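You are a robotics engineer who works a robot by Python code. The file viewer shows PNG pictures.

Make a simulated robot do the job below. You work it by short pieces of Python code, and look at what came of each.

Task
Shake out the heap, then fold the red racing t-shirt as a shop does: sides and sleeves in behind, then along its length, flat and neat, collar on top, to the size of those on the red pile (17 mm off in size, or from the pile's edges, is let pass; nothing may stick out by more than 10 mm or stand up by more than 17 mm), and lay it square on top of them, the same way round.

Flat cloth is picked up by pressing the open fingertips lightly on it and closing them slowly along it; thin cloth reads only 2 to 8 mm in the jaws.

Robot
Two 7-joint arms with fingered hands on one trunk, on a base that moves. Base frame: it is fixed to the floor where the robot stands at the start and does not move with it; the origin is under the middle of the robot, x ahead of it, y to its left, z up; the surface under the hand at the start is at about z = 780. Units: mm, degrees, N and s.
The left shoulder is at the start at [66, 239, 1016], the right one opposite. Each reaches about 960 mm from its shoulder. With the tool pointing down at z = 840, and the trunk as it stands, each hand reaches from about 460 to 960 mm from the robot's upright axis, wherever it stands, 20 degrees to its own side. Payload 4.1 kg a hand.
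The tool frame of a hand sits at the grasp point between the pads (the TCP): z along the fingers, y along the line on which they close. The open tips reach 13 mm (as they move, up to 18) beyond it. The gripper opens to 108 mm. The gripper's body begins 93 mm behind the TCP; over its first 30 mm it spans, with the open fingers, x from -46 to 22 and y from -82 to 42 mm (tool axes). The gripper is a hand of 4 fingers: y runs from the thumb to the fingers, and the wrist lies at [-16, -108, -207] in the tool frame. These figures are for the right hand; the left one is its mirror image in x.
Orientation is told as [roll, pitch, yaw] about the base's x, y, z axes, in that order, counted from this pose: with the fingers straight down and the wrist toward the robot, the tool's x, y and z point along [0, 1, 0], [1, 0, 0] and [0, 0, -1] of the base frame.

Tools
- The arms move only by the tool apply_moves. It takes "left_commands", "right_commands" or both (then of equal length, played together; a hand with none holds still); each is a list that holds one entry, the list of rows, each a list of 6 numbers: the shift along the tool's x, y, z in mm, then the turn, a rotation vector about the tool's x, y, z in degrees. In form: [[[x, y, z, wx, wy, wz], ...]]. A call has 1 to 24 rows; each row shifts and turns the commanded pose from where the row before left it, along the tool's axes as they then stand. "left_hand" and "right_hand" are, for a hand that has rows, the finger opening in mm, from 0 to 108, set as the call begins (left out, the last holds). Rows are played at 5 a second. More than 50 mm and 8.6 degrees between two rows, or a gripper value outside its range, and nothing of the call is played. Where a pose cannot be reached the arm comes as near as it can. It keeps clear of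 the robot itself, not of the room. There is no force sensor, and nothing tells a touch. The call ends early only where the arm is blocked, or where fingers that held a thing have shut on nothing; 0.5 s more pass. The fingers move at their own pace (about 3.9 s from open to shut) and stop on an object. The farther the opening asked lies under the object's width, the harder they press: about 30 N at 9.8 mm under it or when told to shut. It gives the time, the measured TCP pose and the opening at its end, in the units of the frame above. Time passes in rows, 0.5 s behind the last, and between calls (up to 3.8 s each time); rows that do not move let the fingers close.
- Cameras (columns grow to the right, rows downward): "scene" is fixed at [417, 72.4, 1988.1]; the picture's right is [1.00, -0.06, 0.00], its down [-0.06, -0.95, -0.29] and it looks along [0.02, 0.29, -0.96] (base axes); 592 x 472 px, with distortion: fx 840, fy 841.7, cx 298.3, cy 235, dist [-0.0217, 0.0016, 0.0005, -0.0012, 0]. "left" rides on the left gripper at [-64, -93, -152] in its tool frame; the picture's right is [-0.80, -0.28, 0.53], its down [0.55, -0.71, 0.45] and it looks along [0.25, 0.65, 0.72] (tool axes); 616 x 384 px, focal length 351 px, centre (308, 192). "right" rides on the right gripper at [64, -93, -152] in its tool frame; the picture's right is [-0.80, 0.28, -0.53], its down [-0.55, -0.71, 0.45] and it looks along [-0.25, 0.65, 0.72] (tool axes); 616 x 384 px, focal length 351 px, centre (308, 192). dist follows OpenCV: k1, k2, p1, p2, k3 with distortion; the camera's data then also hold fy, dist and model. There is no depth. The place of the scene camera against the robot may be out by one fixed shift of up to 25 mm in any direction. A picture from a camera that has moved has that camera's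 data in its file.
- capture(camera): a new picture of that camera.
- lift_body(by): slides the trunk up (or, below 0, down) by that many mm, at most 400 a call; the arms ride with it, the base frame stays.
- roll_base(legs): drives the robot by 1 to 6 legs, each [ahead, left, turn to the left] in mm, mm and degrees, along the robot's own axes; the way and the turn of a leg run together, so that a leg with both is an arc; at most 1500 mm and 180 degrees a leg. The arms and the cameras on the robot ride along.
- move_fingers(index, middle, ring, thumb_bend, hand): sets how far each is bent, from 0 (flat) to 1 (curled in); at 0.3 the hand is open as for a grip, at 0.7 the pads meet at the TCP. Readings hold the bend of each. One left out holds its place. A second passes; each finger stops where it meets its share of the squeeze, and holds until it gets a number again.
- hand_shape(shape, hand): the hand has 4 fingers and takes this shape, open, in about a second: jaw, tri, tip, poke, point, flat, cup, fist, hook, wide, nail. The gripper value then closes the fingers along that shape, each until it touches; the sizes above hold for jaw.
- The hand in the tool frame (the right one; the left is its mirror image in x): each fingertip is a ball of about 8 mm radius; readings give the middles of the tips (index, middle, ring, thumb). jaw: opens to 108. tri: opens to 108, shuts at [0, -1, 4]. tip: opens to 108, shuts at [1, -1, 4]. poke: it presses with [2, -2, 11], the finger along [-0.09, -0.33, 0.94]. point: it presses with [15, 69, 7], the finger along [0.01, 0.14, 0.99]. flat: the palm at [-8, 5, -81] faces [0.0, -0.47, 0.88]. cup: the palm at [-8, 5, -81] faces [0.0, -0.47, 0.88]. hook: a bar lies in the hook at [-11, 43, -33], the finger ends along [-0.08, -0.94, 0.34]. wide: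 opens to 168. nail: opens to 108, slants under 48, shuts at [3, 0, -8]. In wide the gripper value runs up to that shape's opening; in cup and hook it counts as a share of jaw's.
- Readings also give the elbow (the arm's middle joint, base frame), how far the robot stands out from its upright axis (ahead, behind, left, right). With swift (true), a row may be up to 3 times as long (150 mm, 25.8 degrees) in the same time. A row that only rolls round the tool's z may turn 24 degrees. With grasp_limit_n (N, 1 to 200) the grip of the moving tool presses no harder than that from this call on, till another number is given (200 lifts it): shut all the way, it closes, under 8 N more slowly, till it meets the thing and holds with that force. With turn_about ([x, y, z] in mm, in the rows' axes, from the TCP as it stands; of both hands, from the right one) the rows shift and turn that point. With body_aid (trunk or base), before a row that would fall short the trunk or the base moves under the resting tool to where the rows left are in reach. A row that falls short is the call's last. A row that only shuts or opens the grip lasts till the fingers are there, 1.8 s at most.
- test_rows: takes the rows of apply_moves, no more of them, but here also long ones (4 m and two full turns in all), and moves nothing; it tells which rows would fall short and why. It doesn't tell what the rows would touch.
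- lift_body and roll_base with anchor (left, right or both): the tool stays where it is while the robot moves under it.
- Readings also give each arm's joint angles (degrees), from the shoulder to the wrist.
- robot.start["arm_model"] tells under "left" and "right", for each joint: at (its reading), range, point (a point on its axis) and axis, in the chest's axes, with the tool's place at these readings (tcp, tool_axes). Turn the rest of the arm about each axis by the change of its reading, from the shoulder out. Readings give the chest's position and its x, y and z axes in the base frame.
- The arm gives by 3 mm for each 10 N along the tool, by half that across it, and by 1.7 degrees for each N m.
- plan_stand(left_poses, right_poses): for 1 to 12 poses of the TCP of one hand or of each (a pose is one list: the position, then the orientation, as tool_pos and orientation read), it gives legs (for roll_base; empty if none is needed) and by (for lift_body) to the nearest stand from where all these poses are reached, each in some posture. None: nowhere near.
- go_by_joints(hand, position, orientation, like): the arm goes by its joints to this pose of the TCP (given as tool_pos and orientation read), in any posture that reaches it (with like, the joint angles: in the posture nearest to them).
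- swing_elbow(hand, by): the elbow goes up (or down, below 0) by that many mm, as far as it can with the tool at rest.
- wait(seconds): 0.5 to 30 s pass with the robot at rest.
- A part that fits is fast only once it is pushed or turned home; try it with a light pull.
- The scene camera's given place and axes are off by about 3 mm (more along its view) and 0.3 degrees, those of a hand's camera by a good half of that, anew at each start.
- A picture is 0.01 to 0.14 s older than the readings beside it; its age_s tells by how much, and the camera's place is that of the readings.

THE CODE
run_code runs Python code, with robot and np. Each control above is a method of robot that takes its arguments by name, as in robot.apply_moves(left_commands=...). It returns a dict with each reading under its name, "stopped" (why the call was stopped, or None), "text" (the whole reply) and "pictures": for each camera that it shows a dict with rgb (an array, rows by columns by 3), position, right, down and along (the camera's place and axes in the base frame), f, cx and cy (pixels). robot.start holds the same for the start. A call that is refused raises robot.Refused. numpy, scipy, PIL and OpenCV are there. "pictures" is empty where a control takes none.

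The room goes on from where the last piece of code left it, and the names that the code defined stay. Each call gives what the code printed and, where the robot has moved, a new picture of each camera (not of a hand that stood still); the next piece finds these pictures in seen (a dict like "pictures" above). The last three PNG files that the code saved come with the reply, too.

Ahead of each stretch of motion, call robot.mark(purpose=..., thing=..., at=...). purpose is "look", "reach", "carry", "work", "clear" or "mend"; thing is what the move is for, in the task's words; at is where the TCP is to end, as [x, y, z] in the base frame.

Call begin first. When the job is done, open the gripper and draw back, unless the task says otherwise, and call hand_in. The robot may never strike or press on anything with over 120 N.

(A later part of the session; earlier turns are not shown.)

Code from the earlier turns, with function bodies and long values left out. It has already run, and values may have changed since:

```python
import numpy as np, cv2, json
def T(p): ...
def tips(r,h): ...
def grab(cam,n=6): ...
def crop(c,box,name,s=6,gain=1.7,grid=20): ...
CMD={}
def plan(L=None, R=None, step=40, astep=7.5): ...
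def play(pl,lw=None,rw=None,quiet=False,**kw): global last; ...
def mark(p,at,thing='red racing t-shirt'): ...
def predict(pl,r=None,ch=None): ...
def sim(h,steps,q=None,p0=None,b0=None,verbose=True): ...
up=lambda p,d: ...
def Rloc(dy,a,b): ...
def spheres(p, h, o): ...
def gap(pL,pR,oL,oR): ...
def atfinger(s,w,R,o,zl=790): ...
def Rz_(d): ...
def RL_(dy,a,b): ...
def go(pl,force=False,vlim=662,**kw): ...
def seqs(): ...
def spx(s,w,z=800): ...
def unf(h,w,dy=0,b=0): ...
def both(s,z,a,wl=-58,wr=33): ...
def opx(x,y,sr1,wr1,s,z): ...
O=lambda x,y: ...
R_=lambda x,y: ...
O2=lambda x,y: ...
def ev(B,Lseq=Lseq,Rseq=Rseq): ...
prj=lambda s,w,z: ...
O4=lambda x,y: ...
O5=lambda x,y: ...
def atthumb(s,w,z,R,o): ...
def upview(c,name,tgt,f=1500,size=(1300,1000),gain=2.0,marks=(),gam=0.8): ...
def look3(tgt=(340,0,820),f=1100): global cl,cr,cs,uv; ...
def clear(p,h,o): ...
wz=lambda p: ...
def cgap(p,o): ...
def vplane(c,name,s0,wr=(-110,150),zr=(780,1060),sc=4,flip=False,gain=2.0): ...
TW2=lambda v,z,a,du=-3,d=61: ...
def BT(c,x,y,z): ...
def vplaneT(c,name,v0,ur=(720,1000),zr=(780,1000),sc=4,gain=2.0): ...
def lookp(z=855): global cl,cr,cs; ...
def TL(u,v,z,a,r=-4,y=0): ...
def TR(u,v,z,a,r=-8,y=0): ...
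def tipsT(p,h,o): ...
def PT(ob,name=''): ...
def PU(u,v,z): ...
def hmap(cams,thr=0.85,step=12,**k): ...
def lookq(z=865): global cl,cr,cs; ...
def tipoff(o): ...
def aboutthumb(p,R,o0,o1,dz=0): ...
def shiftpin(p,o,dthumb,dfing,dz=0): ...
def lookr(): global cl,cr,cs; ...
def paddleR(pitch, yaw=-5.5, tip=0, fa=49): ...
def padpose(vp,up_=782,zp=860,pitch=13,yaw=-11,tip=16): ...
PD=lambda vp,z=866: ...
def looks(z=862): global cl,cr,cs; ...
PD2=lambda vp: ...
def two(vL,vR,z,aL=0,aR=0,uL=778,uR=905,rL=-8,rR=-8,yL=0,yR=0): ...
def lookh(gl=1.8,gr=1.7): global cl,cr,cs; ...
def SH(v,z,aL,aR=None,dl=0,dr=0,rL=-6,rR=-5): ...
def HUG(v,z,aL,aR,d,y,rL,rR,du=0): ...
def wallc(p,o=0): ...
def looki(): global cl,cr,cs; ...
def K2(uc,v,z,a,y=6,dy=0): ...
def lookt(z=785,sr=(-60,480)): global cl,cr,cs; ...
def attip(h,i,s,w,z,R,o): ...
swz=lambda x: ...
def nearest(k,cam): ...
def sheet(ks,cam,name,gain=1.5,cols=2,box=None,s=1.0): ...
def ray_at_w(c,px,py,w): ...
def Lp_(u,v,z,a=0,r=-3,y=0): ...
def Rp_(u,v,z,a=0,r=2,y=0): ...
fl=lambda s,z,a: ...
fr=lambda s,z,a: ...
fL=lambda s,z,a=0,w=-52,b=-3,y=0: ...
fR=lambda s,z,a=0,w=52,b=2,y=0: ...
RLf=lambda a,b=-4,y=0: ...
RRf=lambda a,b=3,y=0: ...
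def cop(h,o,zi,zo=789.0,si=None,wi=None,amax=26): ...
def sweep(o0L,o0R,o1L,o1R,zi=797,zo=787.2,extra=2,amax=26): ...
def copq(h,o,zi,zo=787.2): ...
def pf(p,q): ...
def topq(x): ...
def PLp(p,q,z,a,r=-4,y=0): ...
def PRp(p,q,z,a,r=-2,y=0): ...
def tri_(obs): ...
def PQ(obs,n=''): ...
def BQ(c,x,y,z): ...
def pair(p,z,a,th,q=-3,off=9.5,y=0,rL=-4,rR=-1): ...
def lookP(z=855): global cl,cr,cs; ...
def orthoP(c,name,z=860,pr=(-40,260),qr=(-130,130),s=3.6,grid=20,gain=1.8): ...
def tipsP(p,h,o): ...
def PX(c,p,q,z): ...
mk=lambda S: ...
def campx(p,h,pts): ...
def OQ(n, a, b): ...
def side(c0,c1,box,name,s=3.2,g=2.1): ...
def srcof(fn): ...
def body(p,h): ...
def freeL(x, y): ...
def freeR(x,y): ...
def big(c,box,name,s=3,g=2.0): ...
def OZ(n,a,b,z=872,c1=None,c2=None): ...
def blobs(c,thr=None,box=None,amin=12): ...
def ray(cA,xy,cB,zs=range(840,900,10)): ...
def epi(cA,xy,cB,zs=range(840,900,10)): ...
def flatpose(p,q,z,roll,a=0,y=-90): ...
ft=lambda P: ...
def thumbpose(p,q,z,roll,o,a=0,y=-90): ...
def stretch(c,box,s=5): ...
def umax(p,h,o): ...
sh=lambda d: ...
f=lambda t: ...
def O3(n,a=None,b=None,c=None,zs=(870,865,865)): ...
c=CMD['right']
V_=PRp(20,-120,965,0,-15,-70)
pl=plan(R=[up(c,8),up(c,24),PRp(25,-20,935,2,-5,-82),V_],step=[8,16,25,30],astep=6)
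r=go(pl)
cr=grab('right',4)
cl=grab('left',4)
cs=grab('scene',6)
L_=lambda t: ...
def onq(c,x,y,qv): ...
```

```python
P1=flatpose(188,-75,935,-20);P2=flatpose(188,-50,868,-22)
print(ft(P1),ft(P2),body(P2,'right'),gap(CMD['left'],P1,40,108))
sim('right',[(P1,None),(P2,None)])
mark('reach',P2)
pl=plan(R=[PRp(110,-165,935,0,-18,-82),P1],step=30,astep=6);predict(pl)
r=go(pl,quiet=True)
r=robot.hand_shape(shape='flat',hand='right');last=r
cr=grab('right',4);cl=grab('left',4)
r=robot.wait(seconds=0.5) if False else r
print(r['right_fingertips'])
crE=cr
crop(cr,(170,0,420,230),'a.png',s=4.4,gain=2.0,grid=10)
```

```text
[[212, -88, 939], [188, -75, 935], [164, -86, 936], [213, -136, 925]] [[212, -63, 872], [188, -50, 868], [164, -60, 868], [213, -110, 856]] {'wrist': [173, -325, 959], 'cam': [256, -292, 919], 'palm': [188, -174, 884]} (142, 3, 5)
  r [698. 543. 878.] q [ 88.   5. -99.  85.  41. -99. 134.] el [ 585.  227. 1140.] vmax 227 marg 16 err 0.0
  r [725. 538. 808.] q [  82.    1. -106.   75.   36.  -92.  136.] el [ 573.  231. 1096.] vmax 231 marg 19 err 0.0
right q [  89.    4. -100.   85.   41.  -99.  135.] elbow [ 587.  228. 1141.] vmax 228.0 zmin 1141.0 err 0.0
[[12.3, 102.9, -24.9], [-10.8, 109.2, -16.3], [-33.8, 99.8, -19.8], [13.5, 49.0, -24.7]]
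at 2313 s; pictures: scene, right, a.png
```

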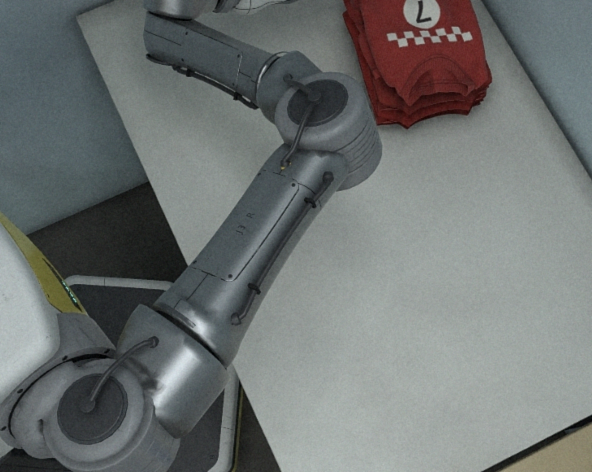

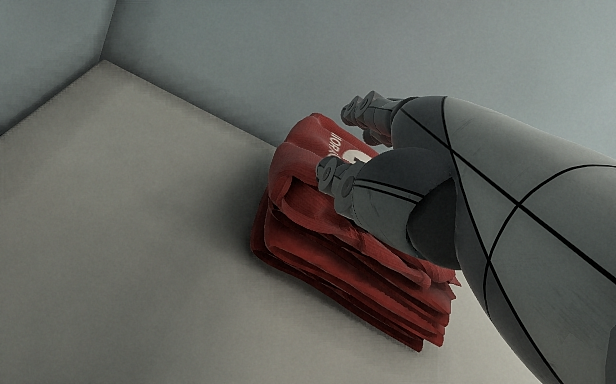

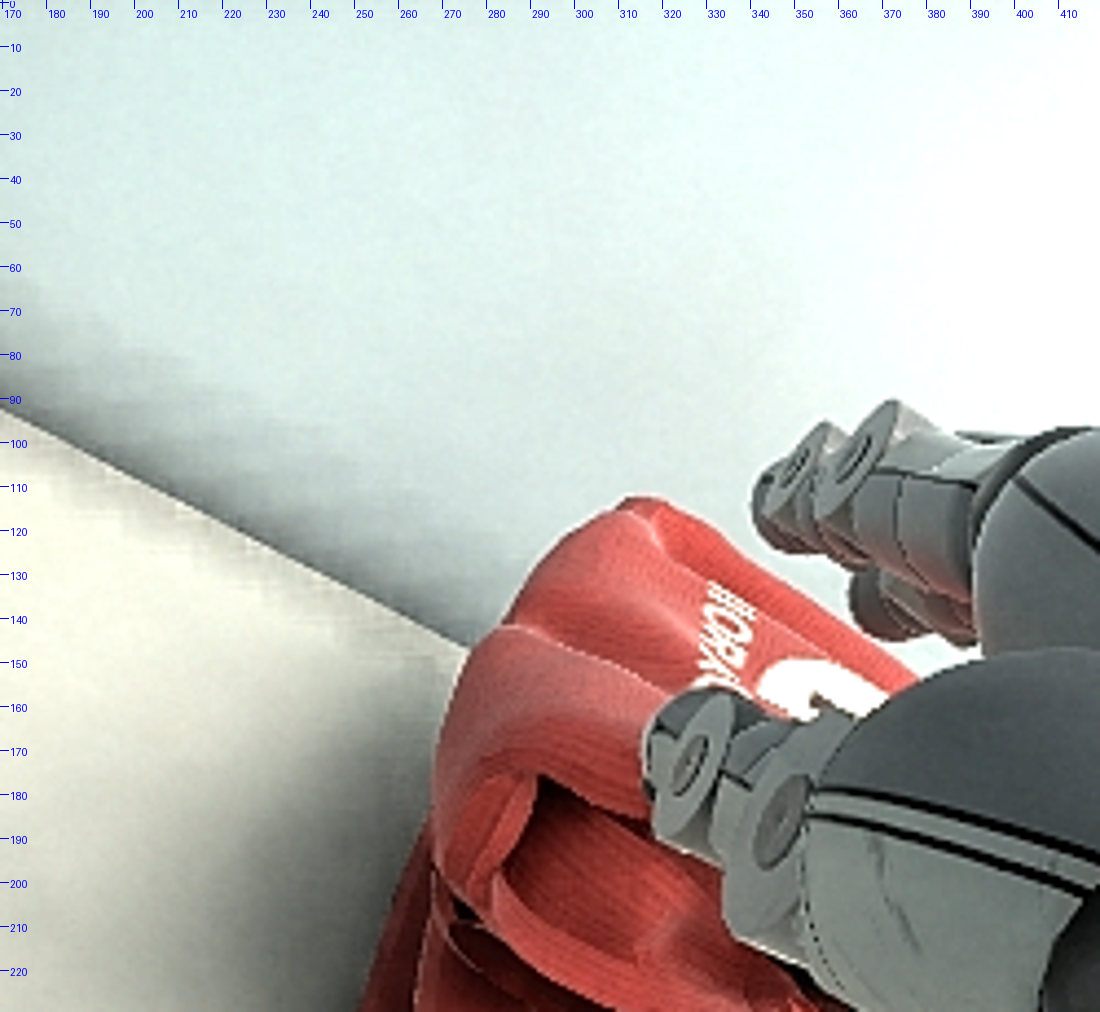

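```python
P2=flatpose(184,-46,865,-22)
print(ft(P2))
pl=plan(R=[flatpose(184,-50,900,-22),flatpose(184,-48,880,-22),P2],step=[15,7,3],astep=4)
mark('work',P2)
cl0=cl
r=go(pl)
print(r['right_fingertips'],[topq(x) for x in tips(r,'right')])
cr=grab('right',4);cl=grab('left',4);cs=grab('scene',6)
crop(cr,(200,20,420,230),'a.png',s=4.6,gain=2.0,grid=10);side(cl0,cl,(150,0,350,150),'b.png',s=3.6,g=2.4)
```

```text
[[208, -59, 869], [184, -46, 865], [160, -56, 865], [209, -106, 853]]
t=2315.8 stopped=None
 left: uvz=[ 827.9  669.1 1098.5] rpy_t=[  7.7  46.6 -97.8] w=39.2 q=[102.9, 34.5, -98.6, 31.5, -71.4, 85.9, 76.9] el=[ 471.  626. 1298.]
 right: uvz=[727.8 533.  807. ] rpy_t=[  4.4 -21.7 -11.9] w=103.7 q=[82.7, 2.1, -106.4, 76.6, 35.4, -93.1, 136.6] el=[ 577.  225. 1100.]
 base uv=[110. 224.] hd=16.2 chest z=1172.0
 err {'right': [-0.1, -0.2, 2.1]}
[[12.0, 104.8, -25.8], [-11.3, 115.6, -21.8], [-34.5, 106.1, -26.1], [13.7, 53.7, -29.8]] [[206.5, -57.4, 870.5], [183.4, -45.6, 869.1], [160.1, -55.7, 867.9], [208.7, -106.4, 855.4]]
at 2316 s; pictures: scene, right, a.png, b.png
```

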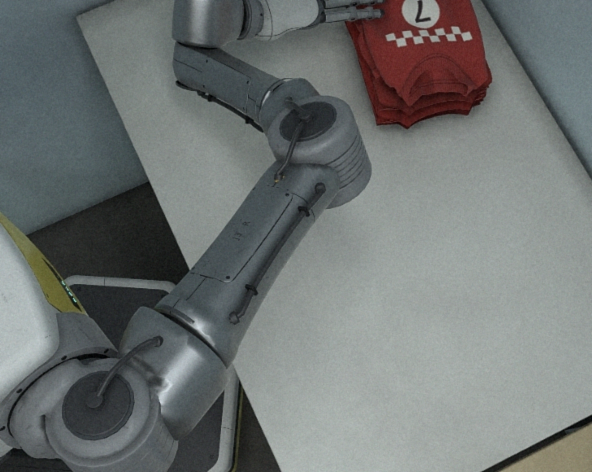

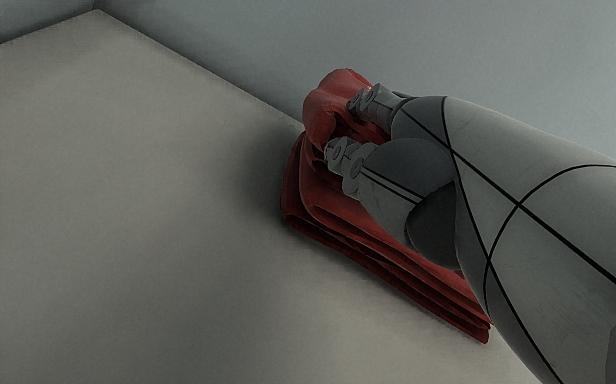

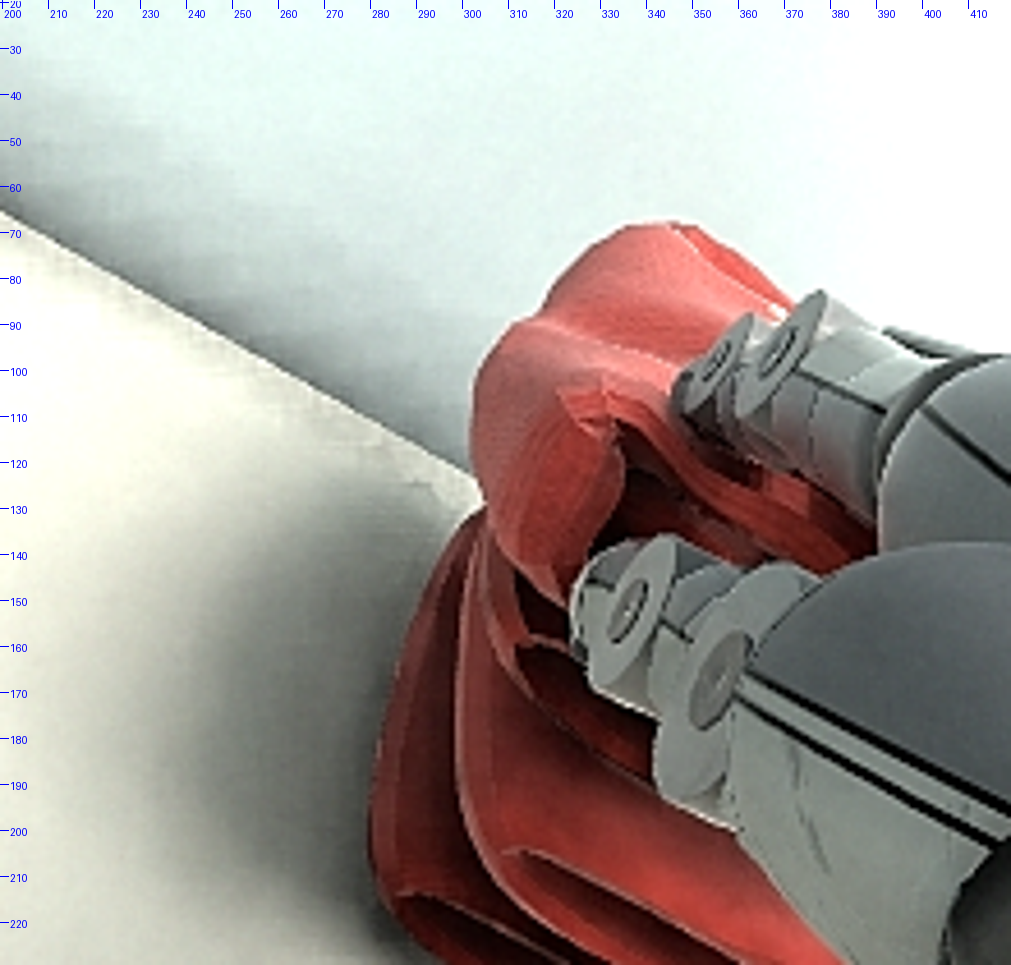

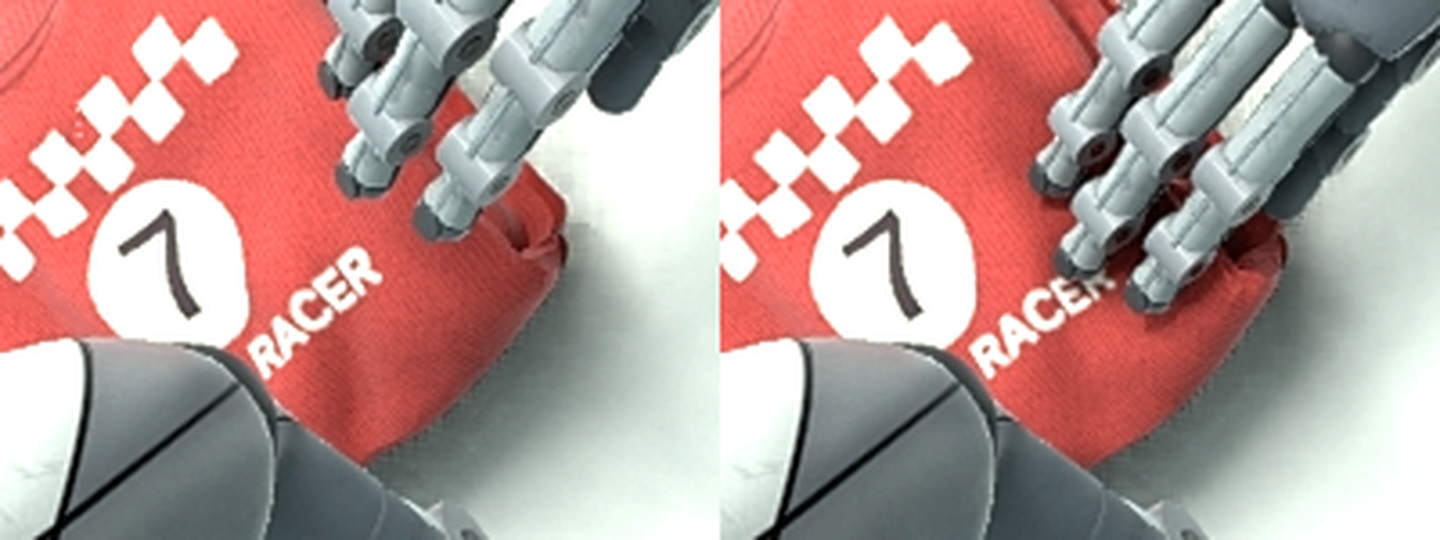

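```python
P3=flatpose(184,-45,858,-21.5)
r=go(plan(R=[P3],step=2,astep=4),quiet=True)
print(r['right_fingertips'],[topq(x) for x in tips(r,'right')],T(np.array(r['right_tool_pos'])-CMD['right'][0]).round(1))
r=play({'right':[P3]*4},quiet=True)
mark('clear',P1)
r=go(plan(R=[flatpose(184,-47,885,-22),P1],step=[7,18],astep=4))
cr=grab('right',4);cl=grab('left',4);cs=grab('scene',6)
side(crE,cr,(230,90,400,250),'a.png',s=4.4,g=2.0);side(cl0,cl,(150,0,350,150),'b.png',s=3.6,g=2.4)
```

```text
[[12.7, 104.3, -27.4], [-10.4, 114.7, -21.4], [-34.5, 106.1, -26.1], [13.7, 53.7, -29.8]] [[207.3, -58.1, 866.7], [184.6, -45.9, 863.4], [160.3, -55.3, 862.9], [208.8, -106.0, 850.3]] [-0.2 -0.   3.1]
t=2321.4 stopped=None
 left: uvz=[ 828.1  668.7 1098.5] rpy_t=[  7.7  46.7 -97.8] w=39.2 q=[103.0, 34.4, -98.6, 31.4, -71.4, 86.0, 76.8] el=[ 471.  626. 1298.]
 right: uvz=[698.  542.3 880.7] rpy_t=[  4.3 -19.5 -11.9] w=0.0 q=[88.8, 4.8, -99.3, 86.2, 41.2, -100.0, 135.5] el=[ 587.  225. 1146.]
 base uv=[110. 224.] hd=16.2 chest z=1171.1
 err {'right': [-0.3, -0.2, 2.4]}
at 2321 s; pictures: scene, right, a.png, b.png
```

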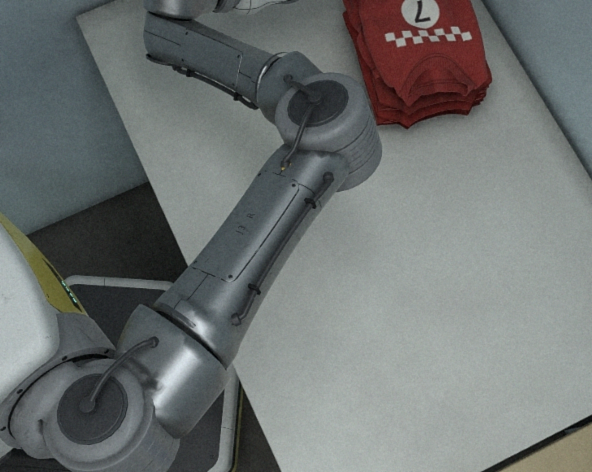

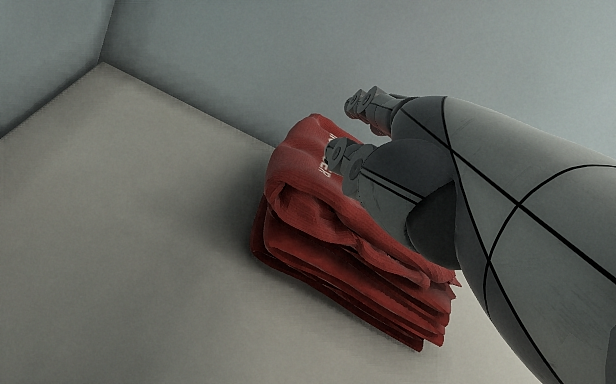

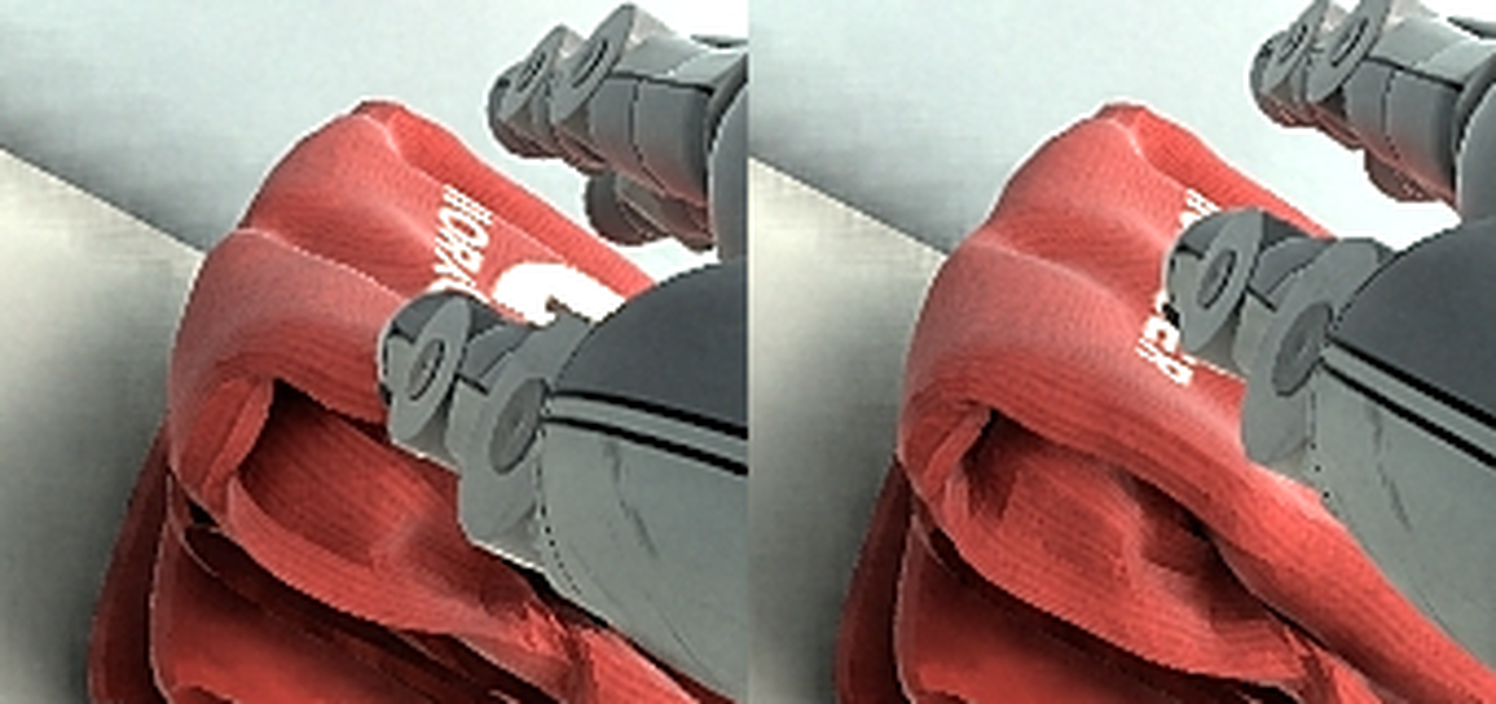

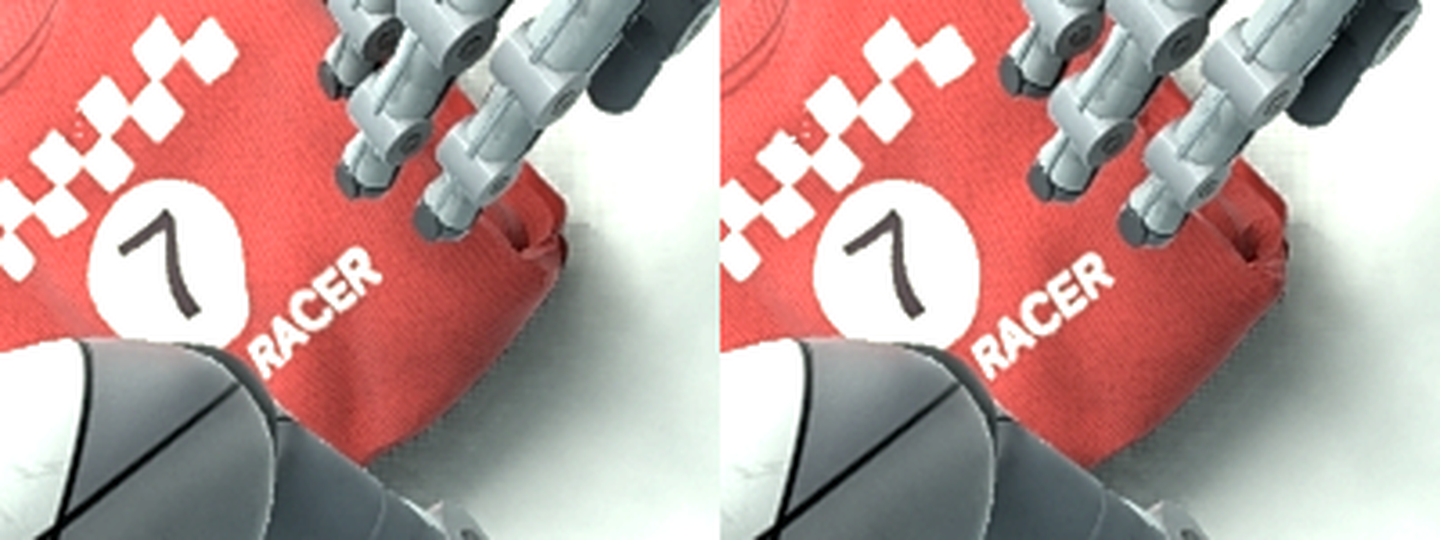

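```python
crop(cr,(245,100,465,300),'a.png',s=5.5,gain=2.0,grid=10);crop(cl,(225,30,325,130),'b.png',s=9,gain=2.4,grid=10);orthoP(cs,'c.png',z=858)
for xy in ((290,171),(300,176),(320,188),(340,200),(360,215)): print(xy,onq(cr,*xy,-72),onq(cr,*xy,-80))
```

```text
(290, 171) (np.float64(218.6), -72, np.float64(869.5)) (np.float64(219.8), -80, np.float64(873.5))
(300, 176) (np.float64(209.7), -72, np.float64(870.0)) (np.float64(211.3), -80, np.float64(874.5))
(320, 188) (np.float64(190.8), -72, np.float64(870.5)) (np.float64(192.9), -80, np.float64(874.5))
(340, 200) (np.float64(171.2), -72, np.float64(870.5)) (np.float64(173.9), -80, np.float64(874.5))
(360, 215) (np.float64(149.5), -72, np.float64(868.5)) (np.float64(152.8), -80, np.float64(872.5))
at 2321 s; pictures: a.png, b.png, c.png
```

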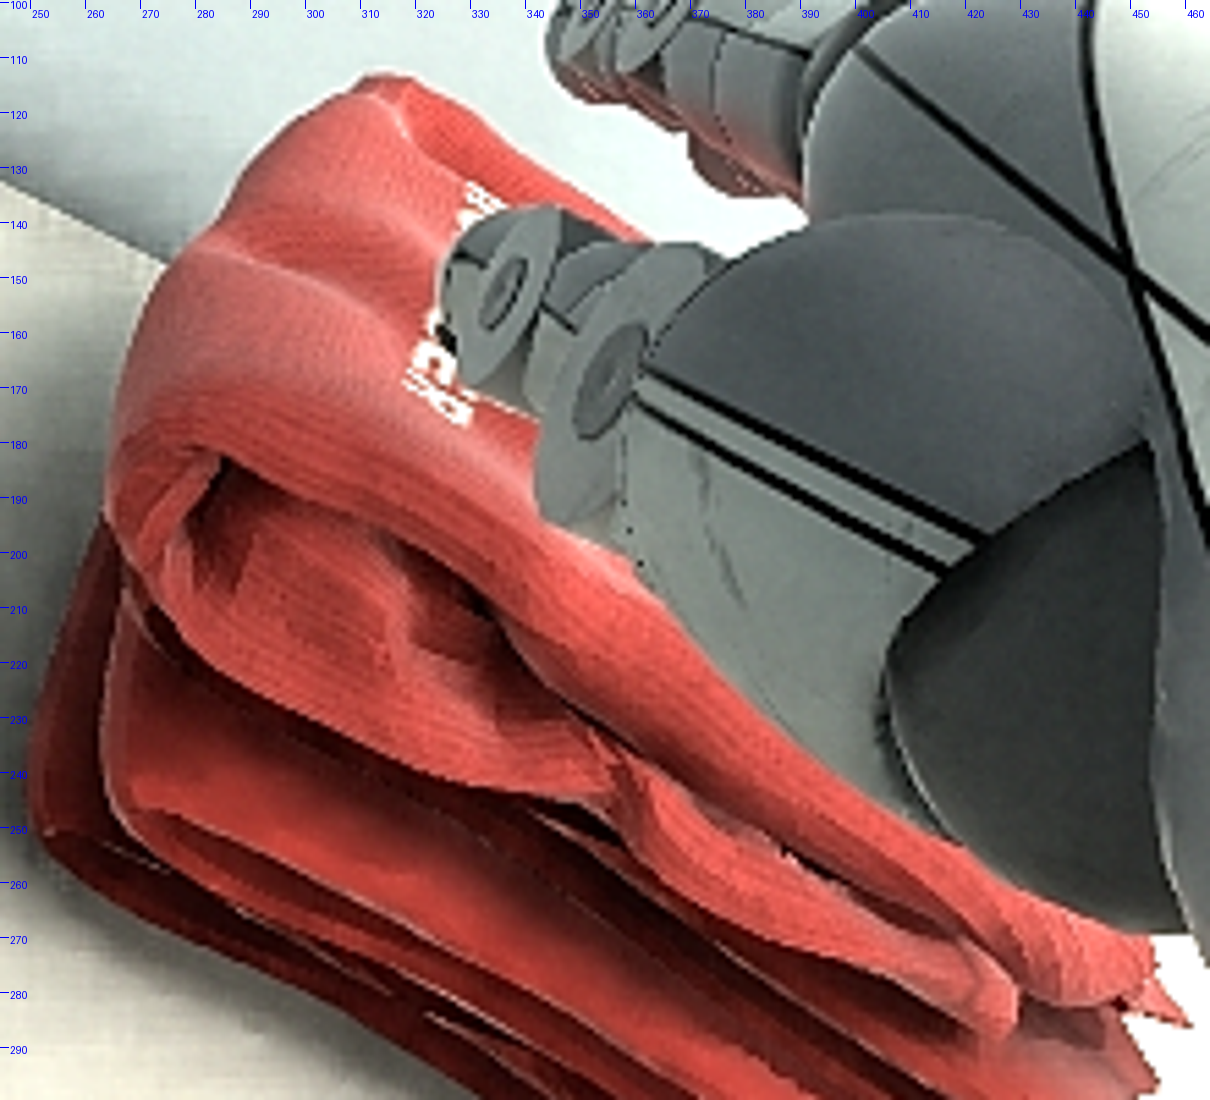

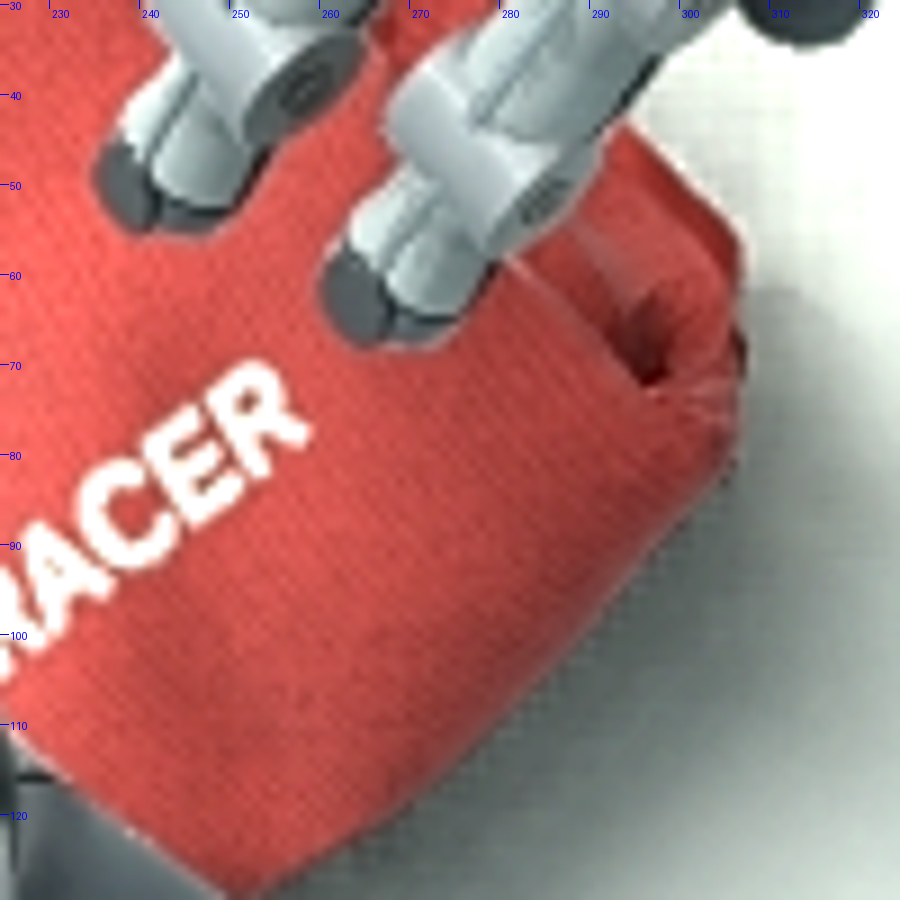

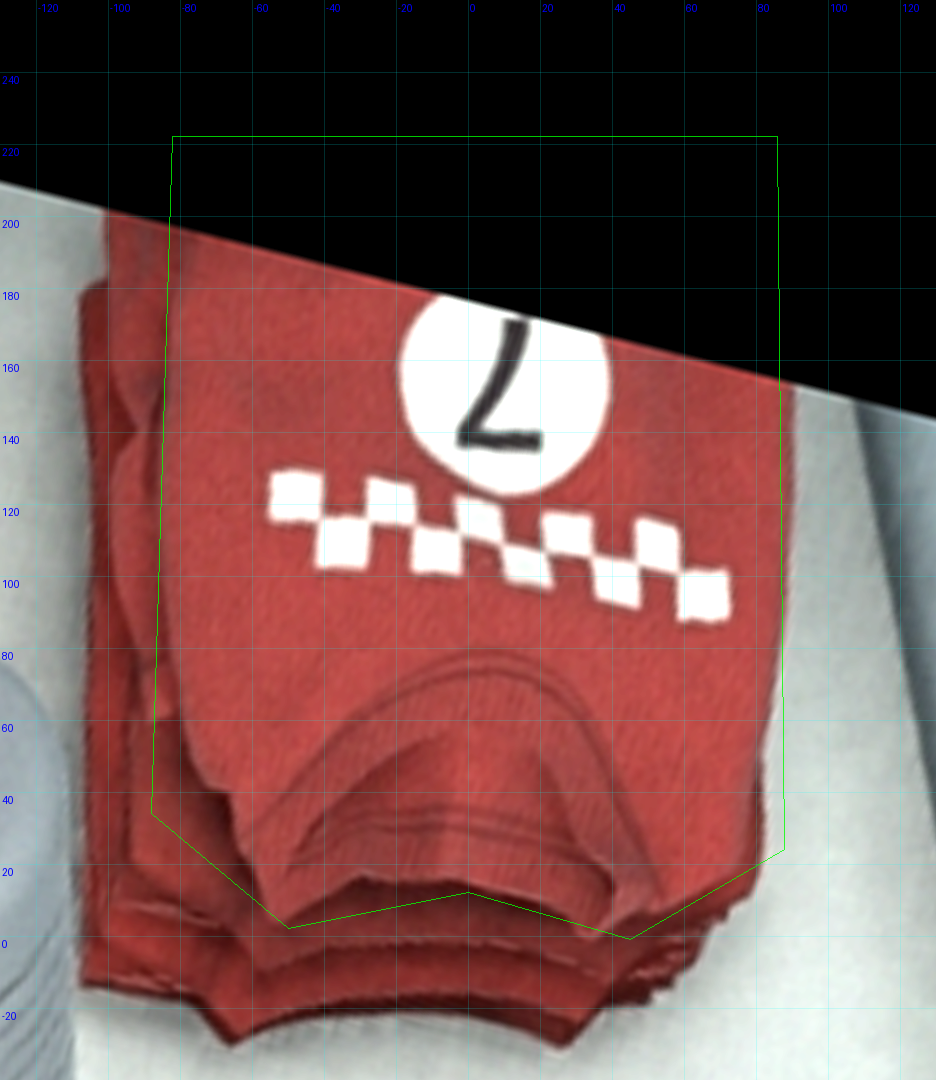

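```python
FT=np.array(last['right_fingertips'],float);print(FT)
A0=flatpose(116,-125,862,-15);A1=flatpose(116,-108,852,-15);A2=flatpose(116,-77,851.5,-15)
print(ft(A1),ft(A2),body(A2,'right'))
pl=plan(R=[flatpose(150,-125,915,-17),A0,A1,A2],step=[22,16,7,4],astep=4);predict(pl)
mark('work',A2)
cs0=cs;cl0=cl
r=go(pl)
print([topq(x) for x in tips(r,'right')])
cr=grab('right',4);cl=grab('left',4);cs=grab('scene',6)
crop(cr,(170,0,420,230),'a.png',s=4.4,gain=2.0,grid=10);side(cl0,cl,(150,0,350,150),'b.png',s=3.6,g=2.4);side(cs0,cs,(340,0,510,140),'c.png',s=4.2,g=1.7)
```

```text
[[ 12.8 104.4 -26.9]
 [-11.2 114.5 -22.2]
 [-35.3 105.1 -26.5]
 [ 13.7  53.7 -29.8]]
[[140, -119, 855], [116, -108, 852], [92, -118, 853], [141, -169, 845]] [[140, -88, 855], [116, -77, 852], [92, -87, 852], [141, -138, 845]] {'wrist': [104, -339, 973], 'cam': [186, -311, 928], 'palm': [117, -198, 881]}
right q [  81.   11. -104.   95.   38.  -98.  141.] elbow [ 609.  175. 1104.] vmax 225.0 zmin 1098.0 err 0.0
t=2325.6 stopped=None
 left: uvz=[ 828.1  668.9 1098.5] rpy_t=[  7.7  46.6 -97.8] w=39.2 q=[103.0, 34.5, -98.5, 31.4, -71.4, 86.1, 76.8] el=[ 471.  626. 1298.]
 right: uvz=[677.5 472.4 803.5] rpy_t=[  2.9 -14.5 -11.3] w=0.0 q=[81.3, 11.3, -103.7, 96.5, 37.7, -99.1, 140.9] el=[ 608.  172. 1107.]
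 base uv=[110. 224.] hd=16.2 chest z=1170.8
 err {'right': [-0.8, 0.0, 2.0]}
[[139.8, -88.7, 856.3], [116.0, -77.6, 853.1], [91.8, -87.6, 853.7], [140.8, -138.5, 846.4]]
at 2326 s; pictures: scene, right, a.png, b.png, c.png
```

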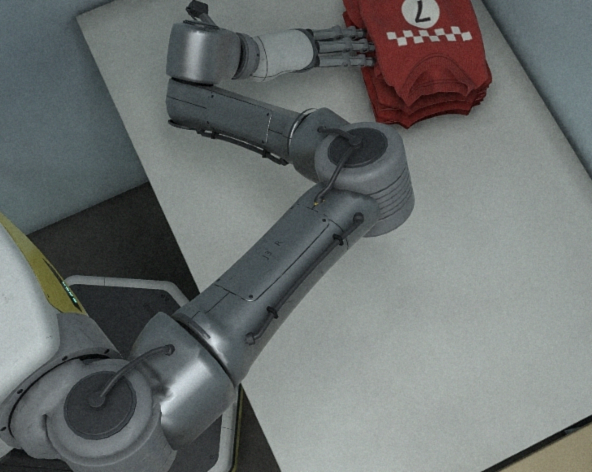

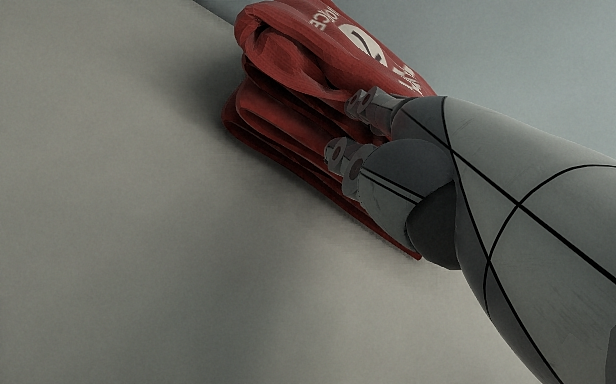

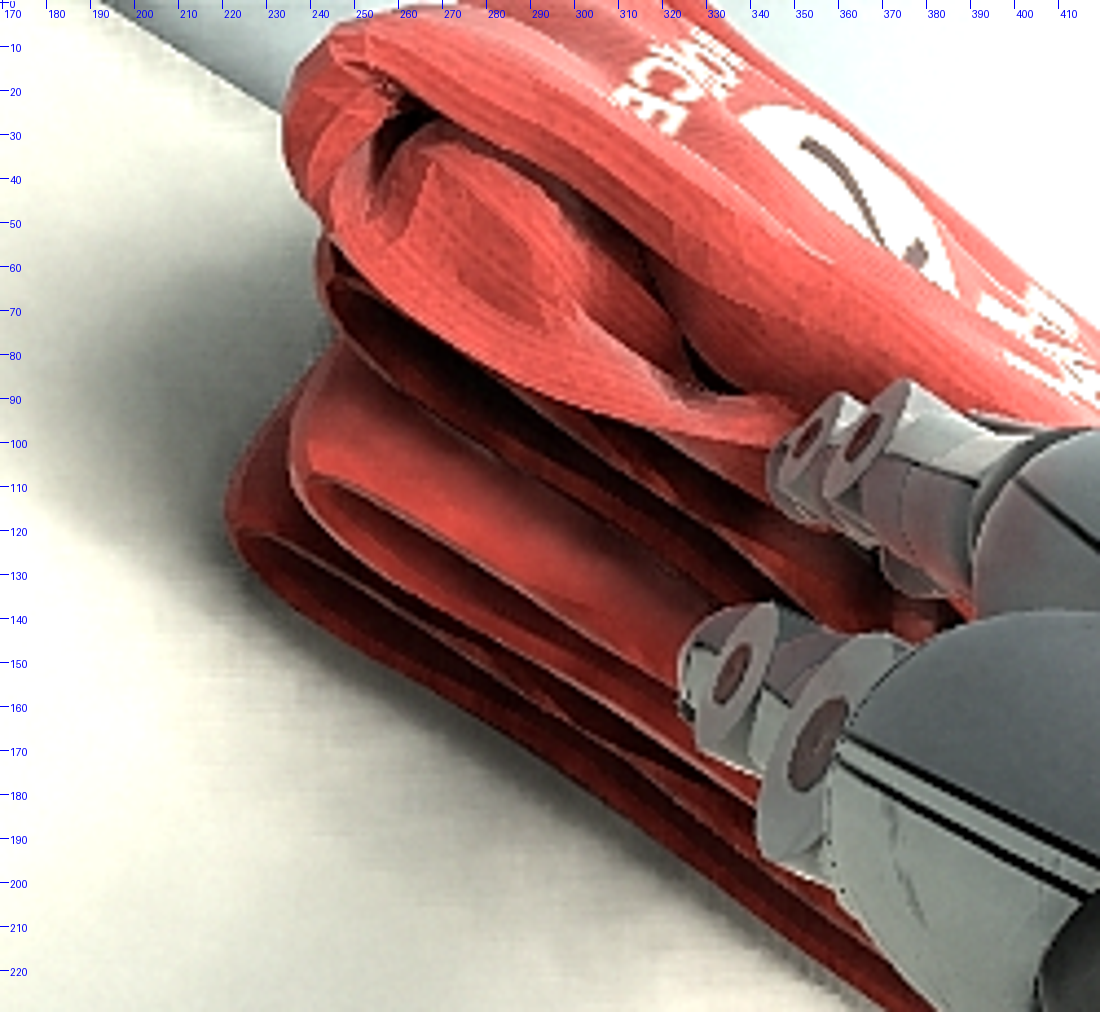

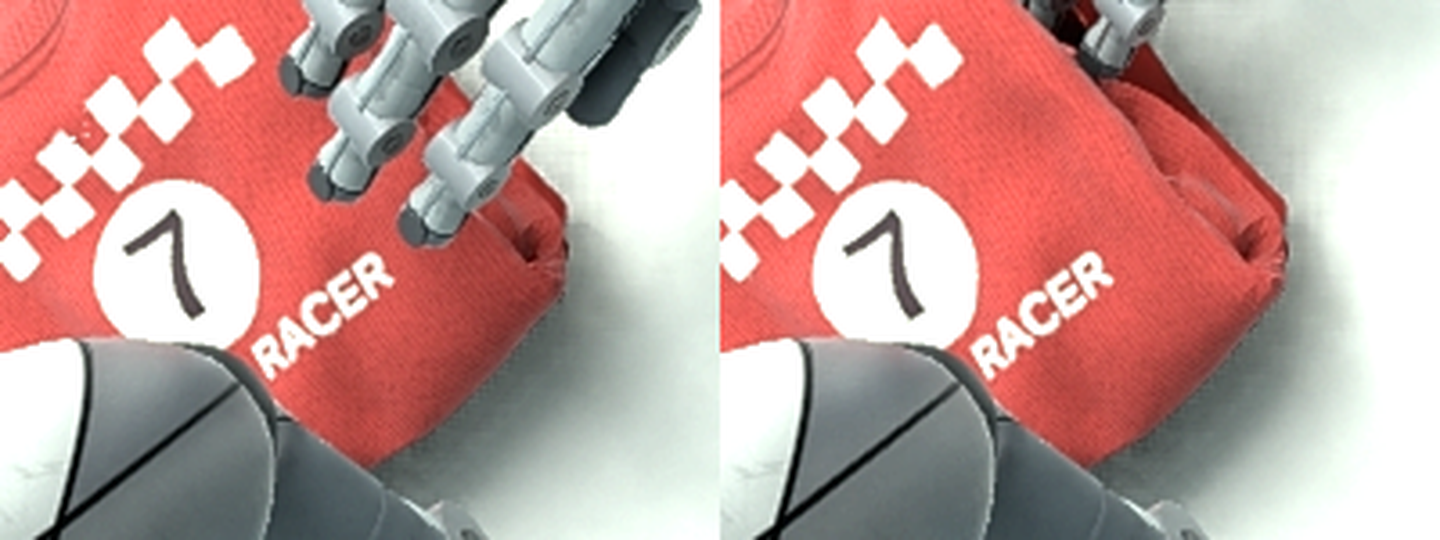

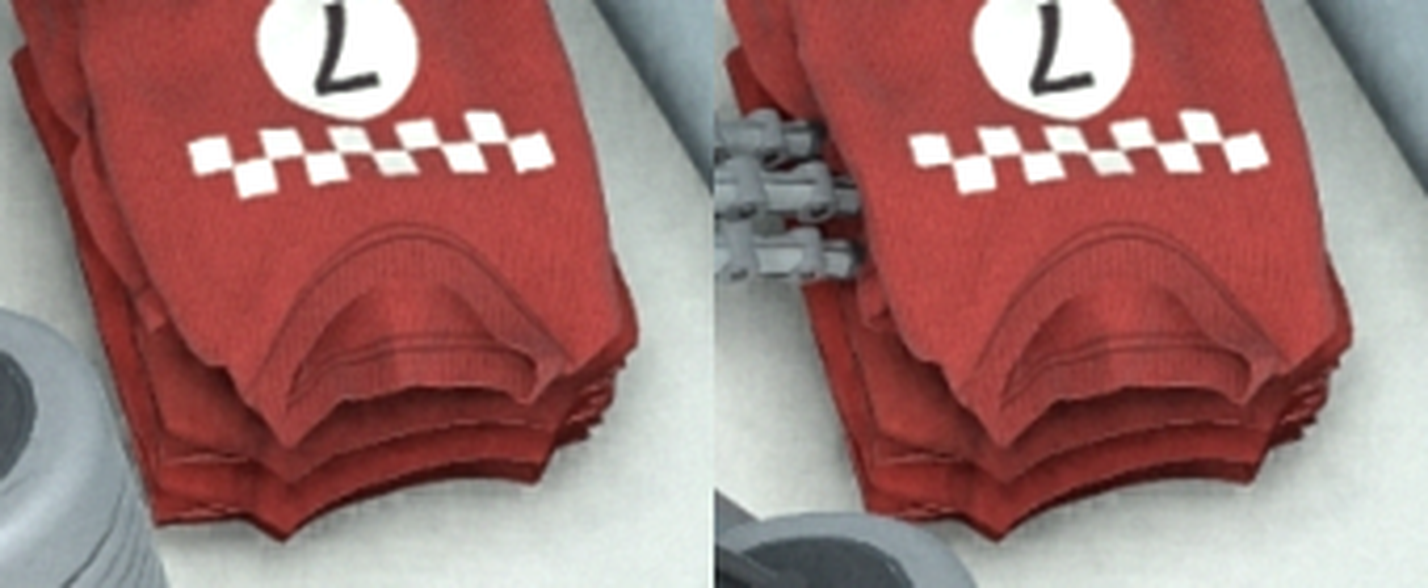

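```python
B0=flatpose(186,-122,866,-15)
pl=plan(R=[flatpose(116,-108,851,-15),flatpose(135,-124,858,-15),B0],step=[8,14,20],astep=4);predict(pl)
mark('reach',B0)
r=go(pl)
cr=grab('right',4);cl=grab('left',4);cs=grab('scene',6)
crop(cr,(230,40,450,240),'a.png',s=5,gain=2.0,grid=10);side(cl0,cl,(150,0,350,150),'b.png',s=3.6,g=2.4);orthoP(cs,'c.png',z=858)
```

```text
right q [  84.   -1. -101.   83.   42.  -99.  138.] elbow [ 570.  242. 1101.] vmax 242.0 zmin 1097.0 err 0.0
t=2328.0 stopped=None
 left: uvz=[ 828.   668.8 1098.5] rpy_t=[  7.7  46.7 -97.8] w=39.2 q=[103.0, 34.4, -98.6, 31.3, -71.4, 86.1, 76.8] el=[ 471.  626. 1298.]
 right: uvz=[647.3 549.5 818.2] rpy_t=[  2.8 -14.5 -11.4] w=0.0 q=[84.0, 0.0, -100.7, 84.6, 42.3, -99.5, 138.1] el=[ 569.  240. 1107.]
 base uv=[110. 224.] hd=16.2 chest z=1170.9
 err {'right': [-0.2, -0.2, 2.2]}
at 2328 s; pictures: scene, right, a.png, b.png, c.png
```

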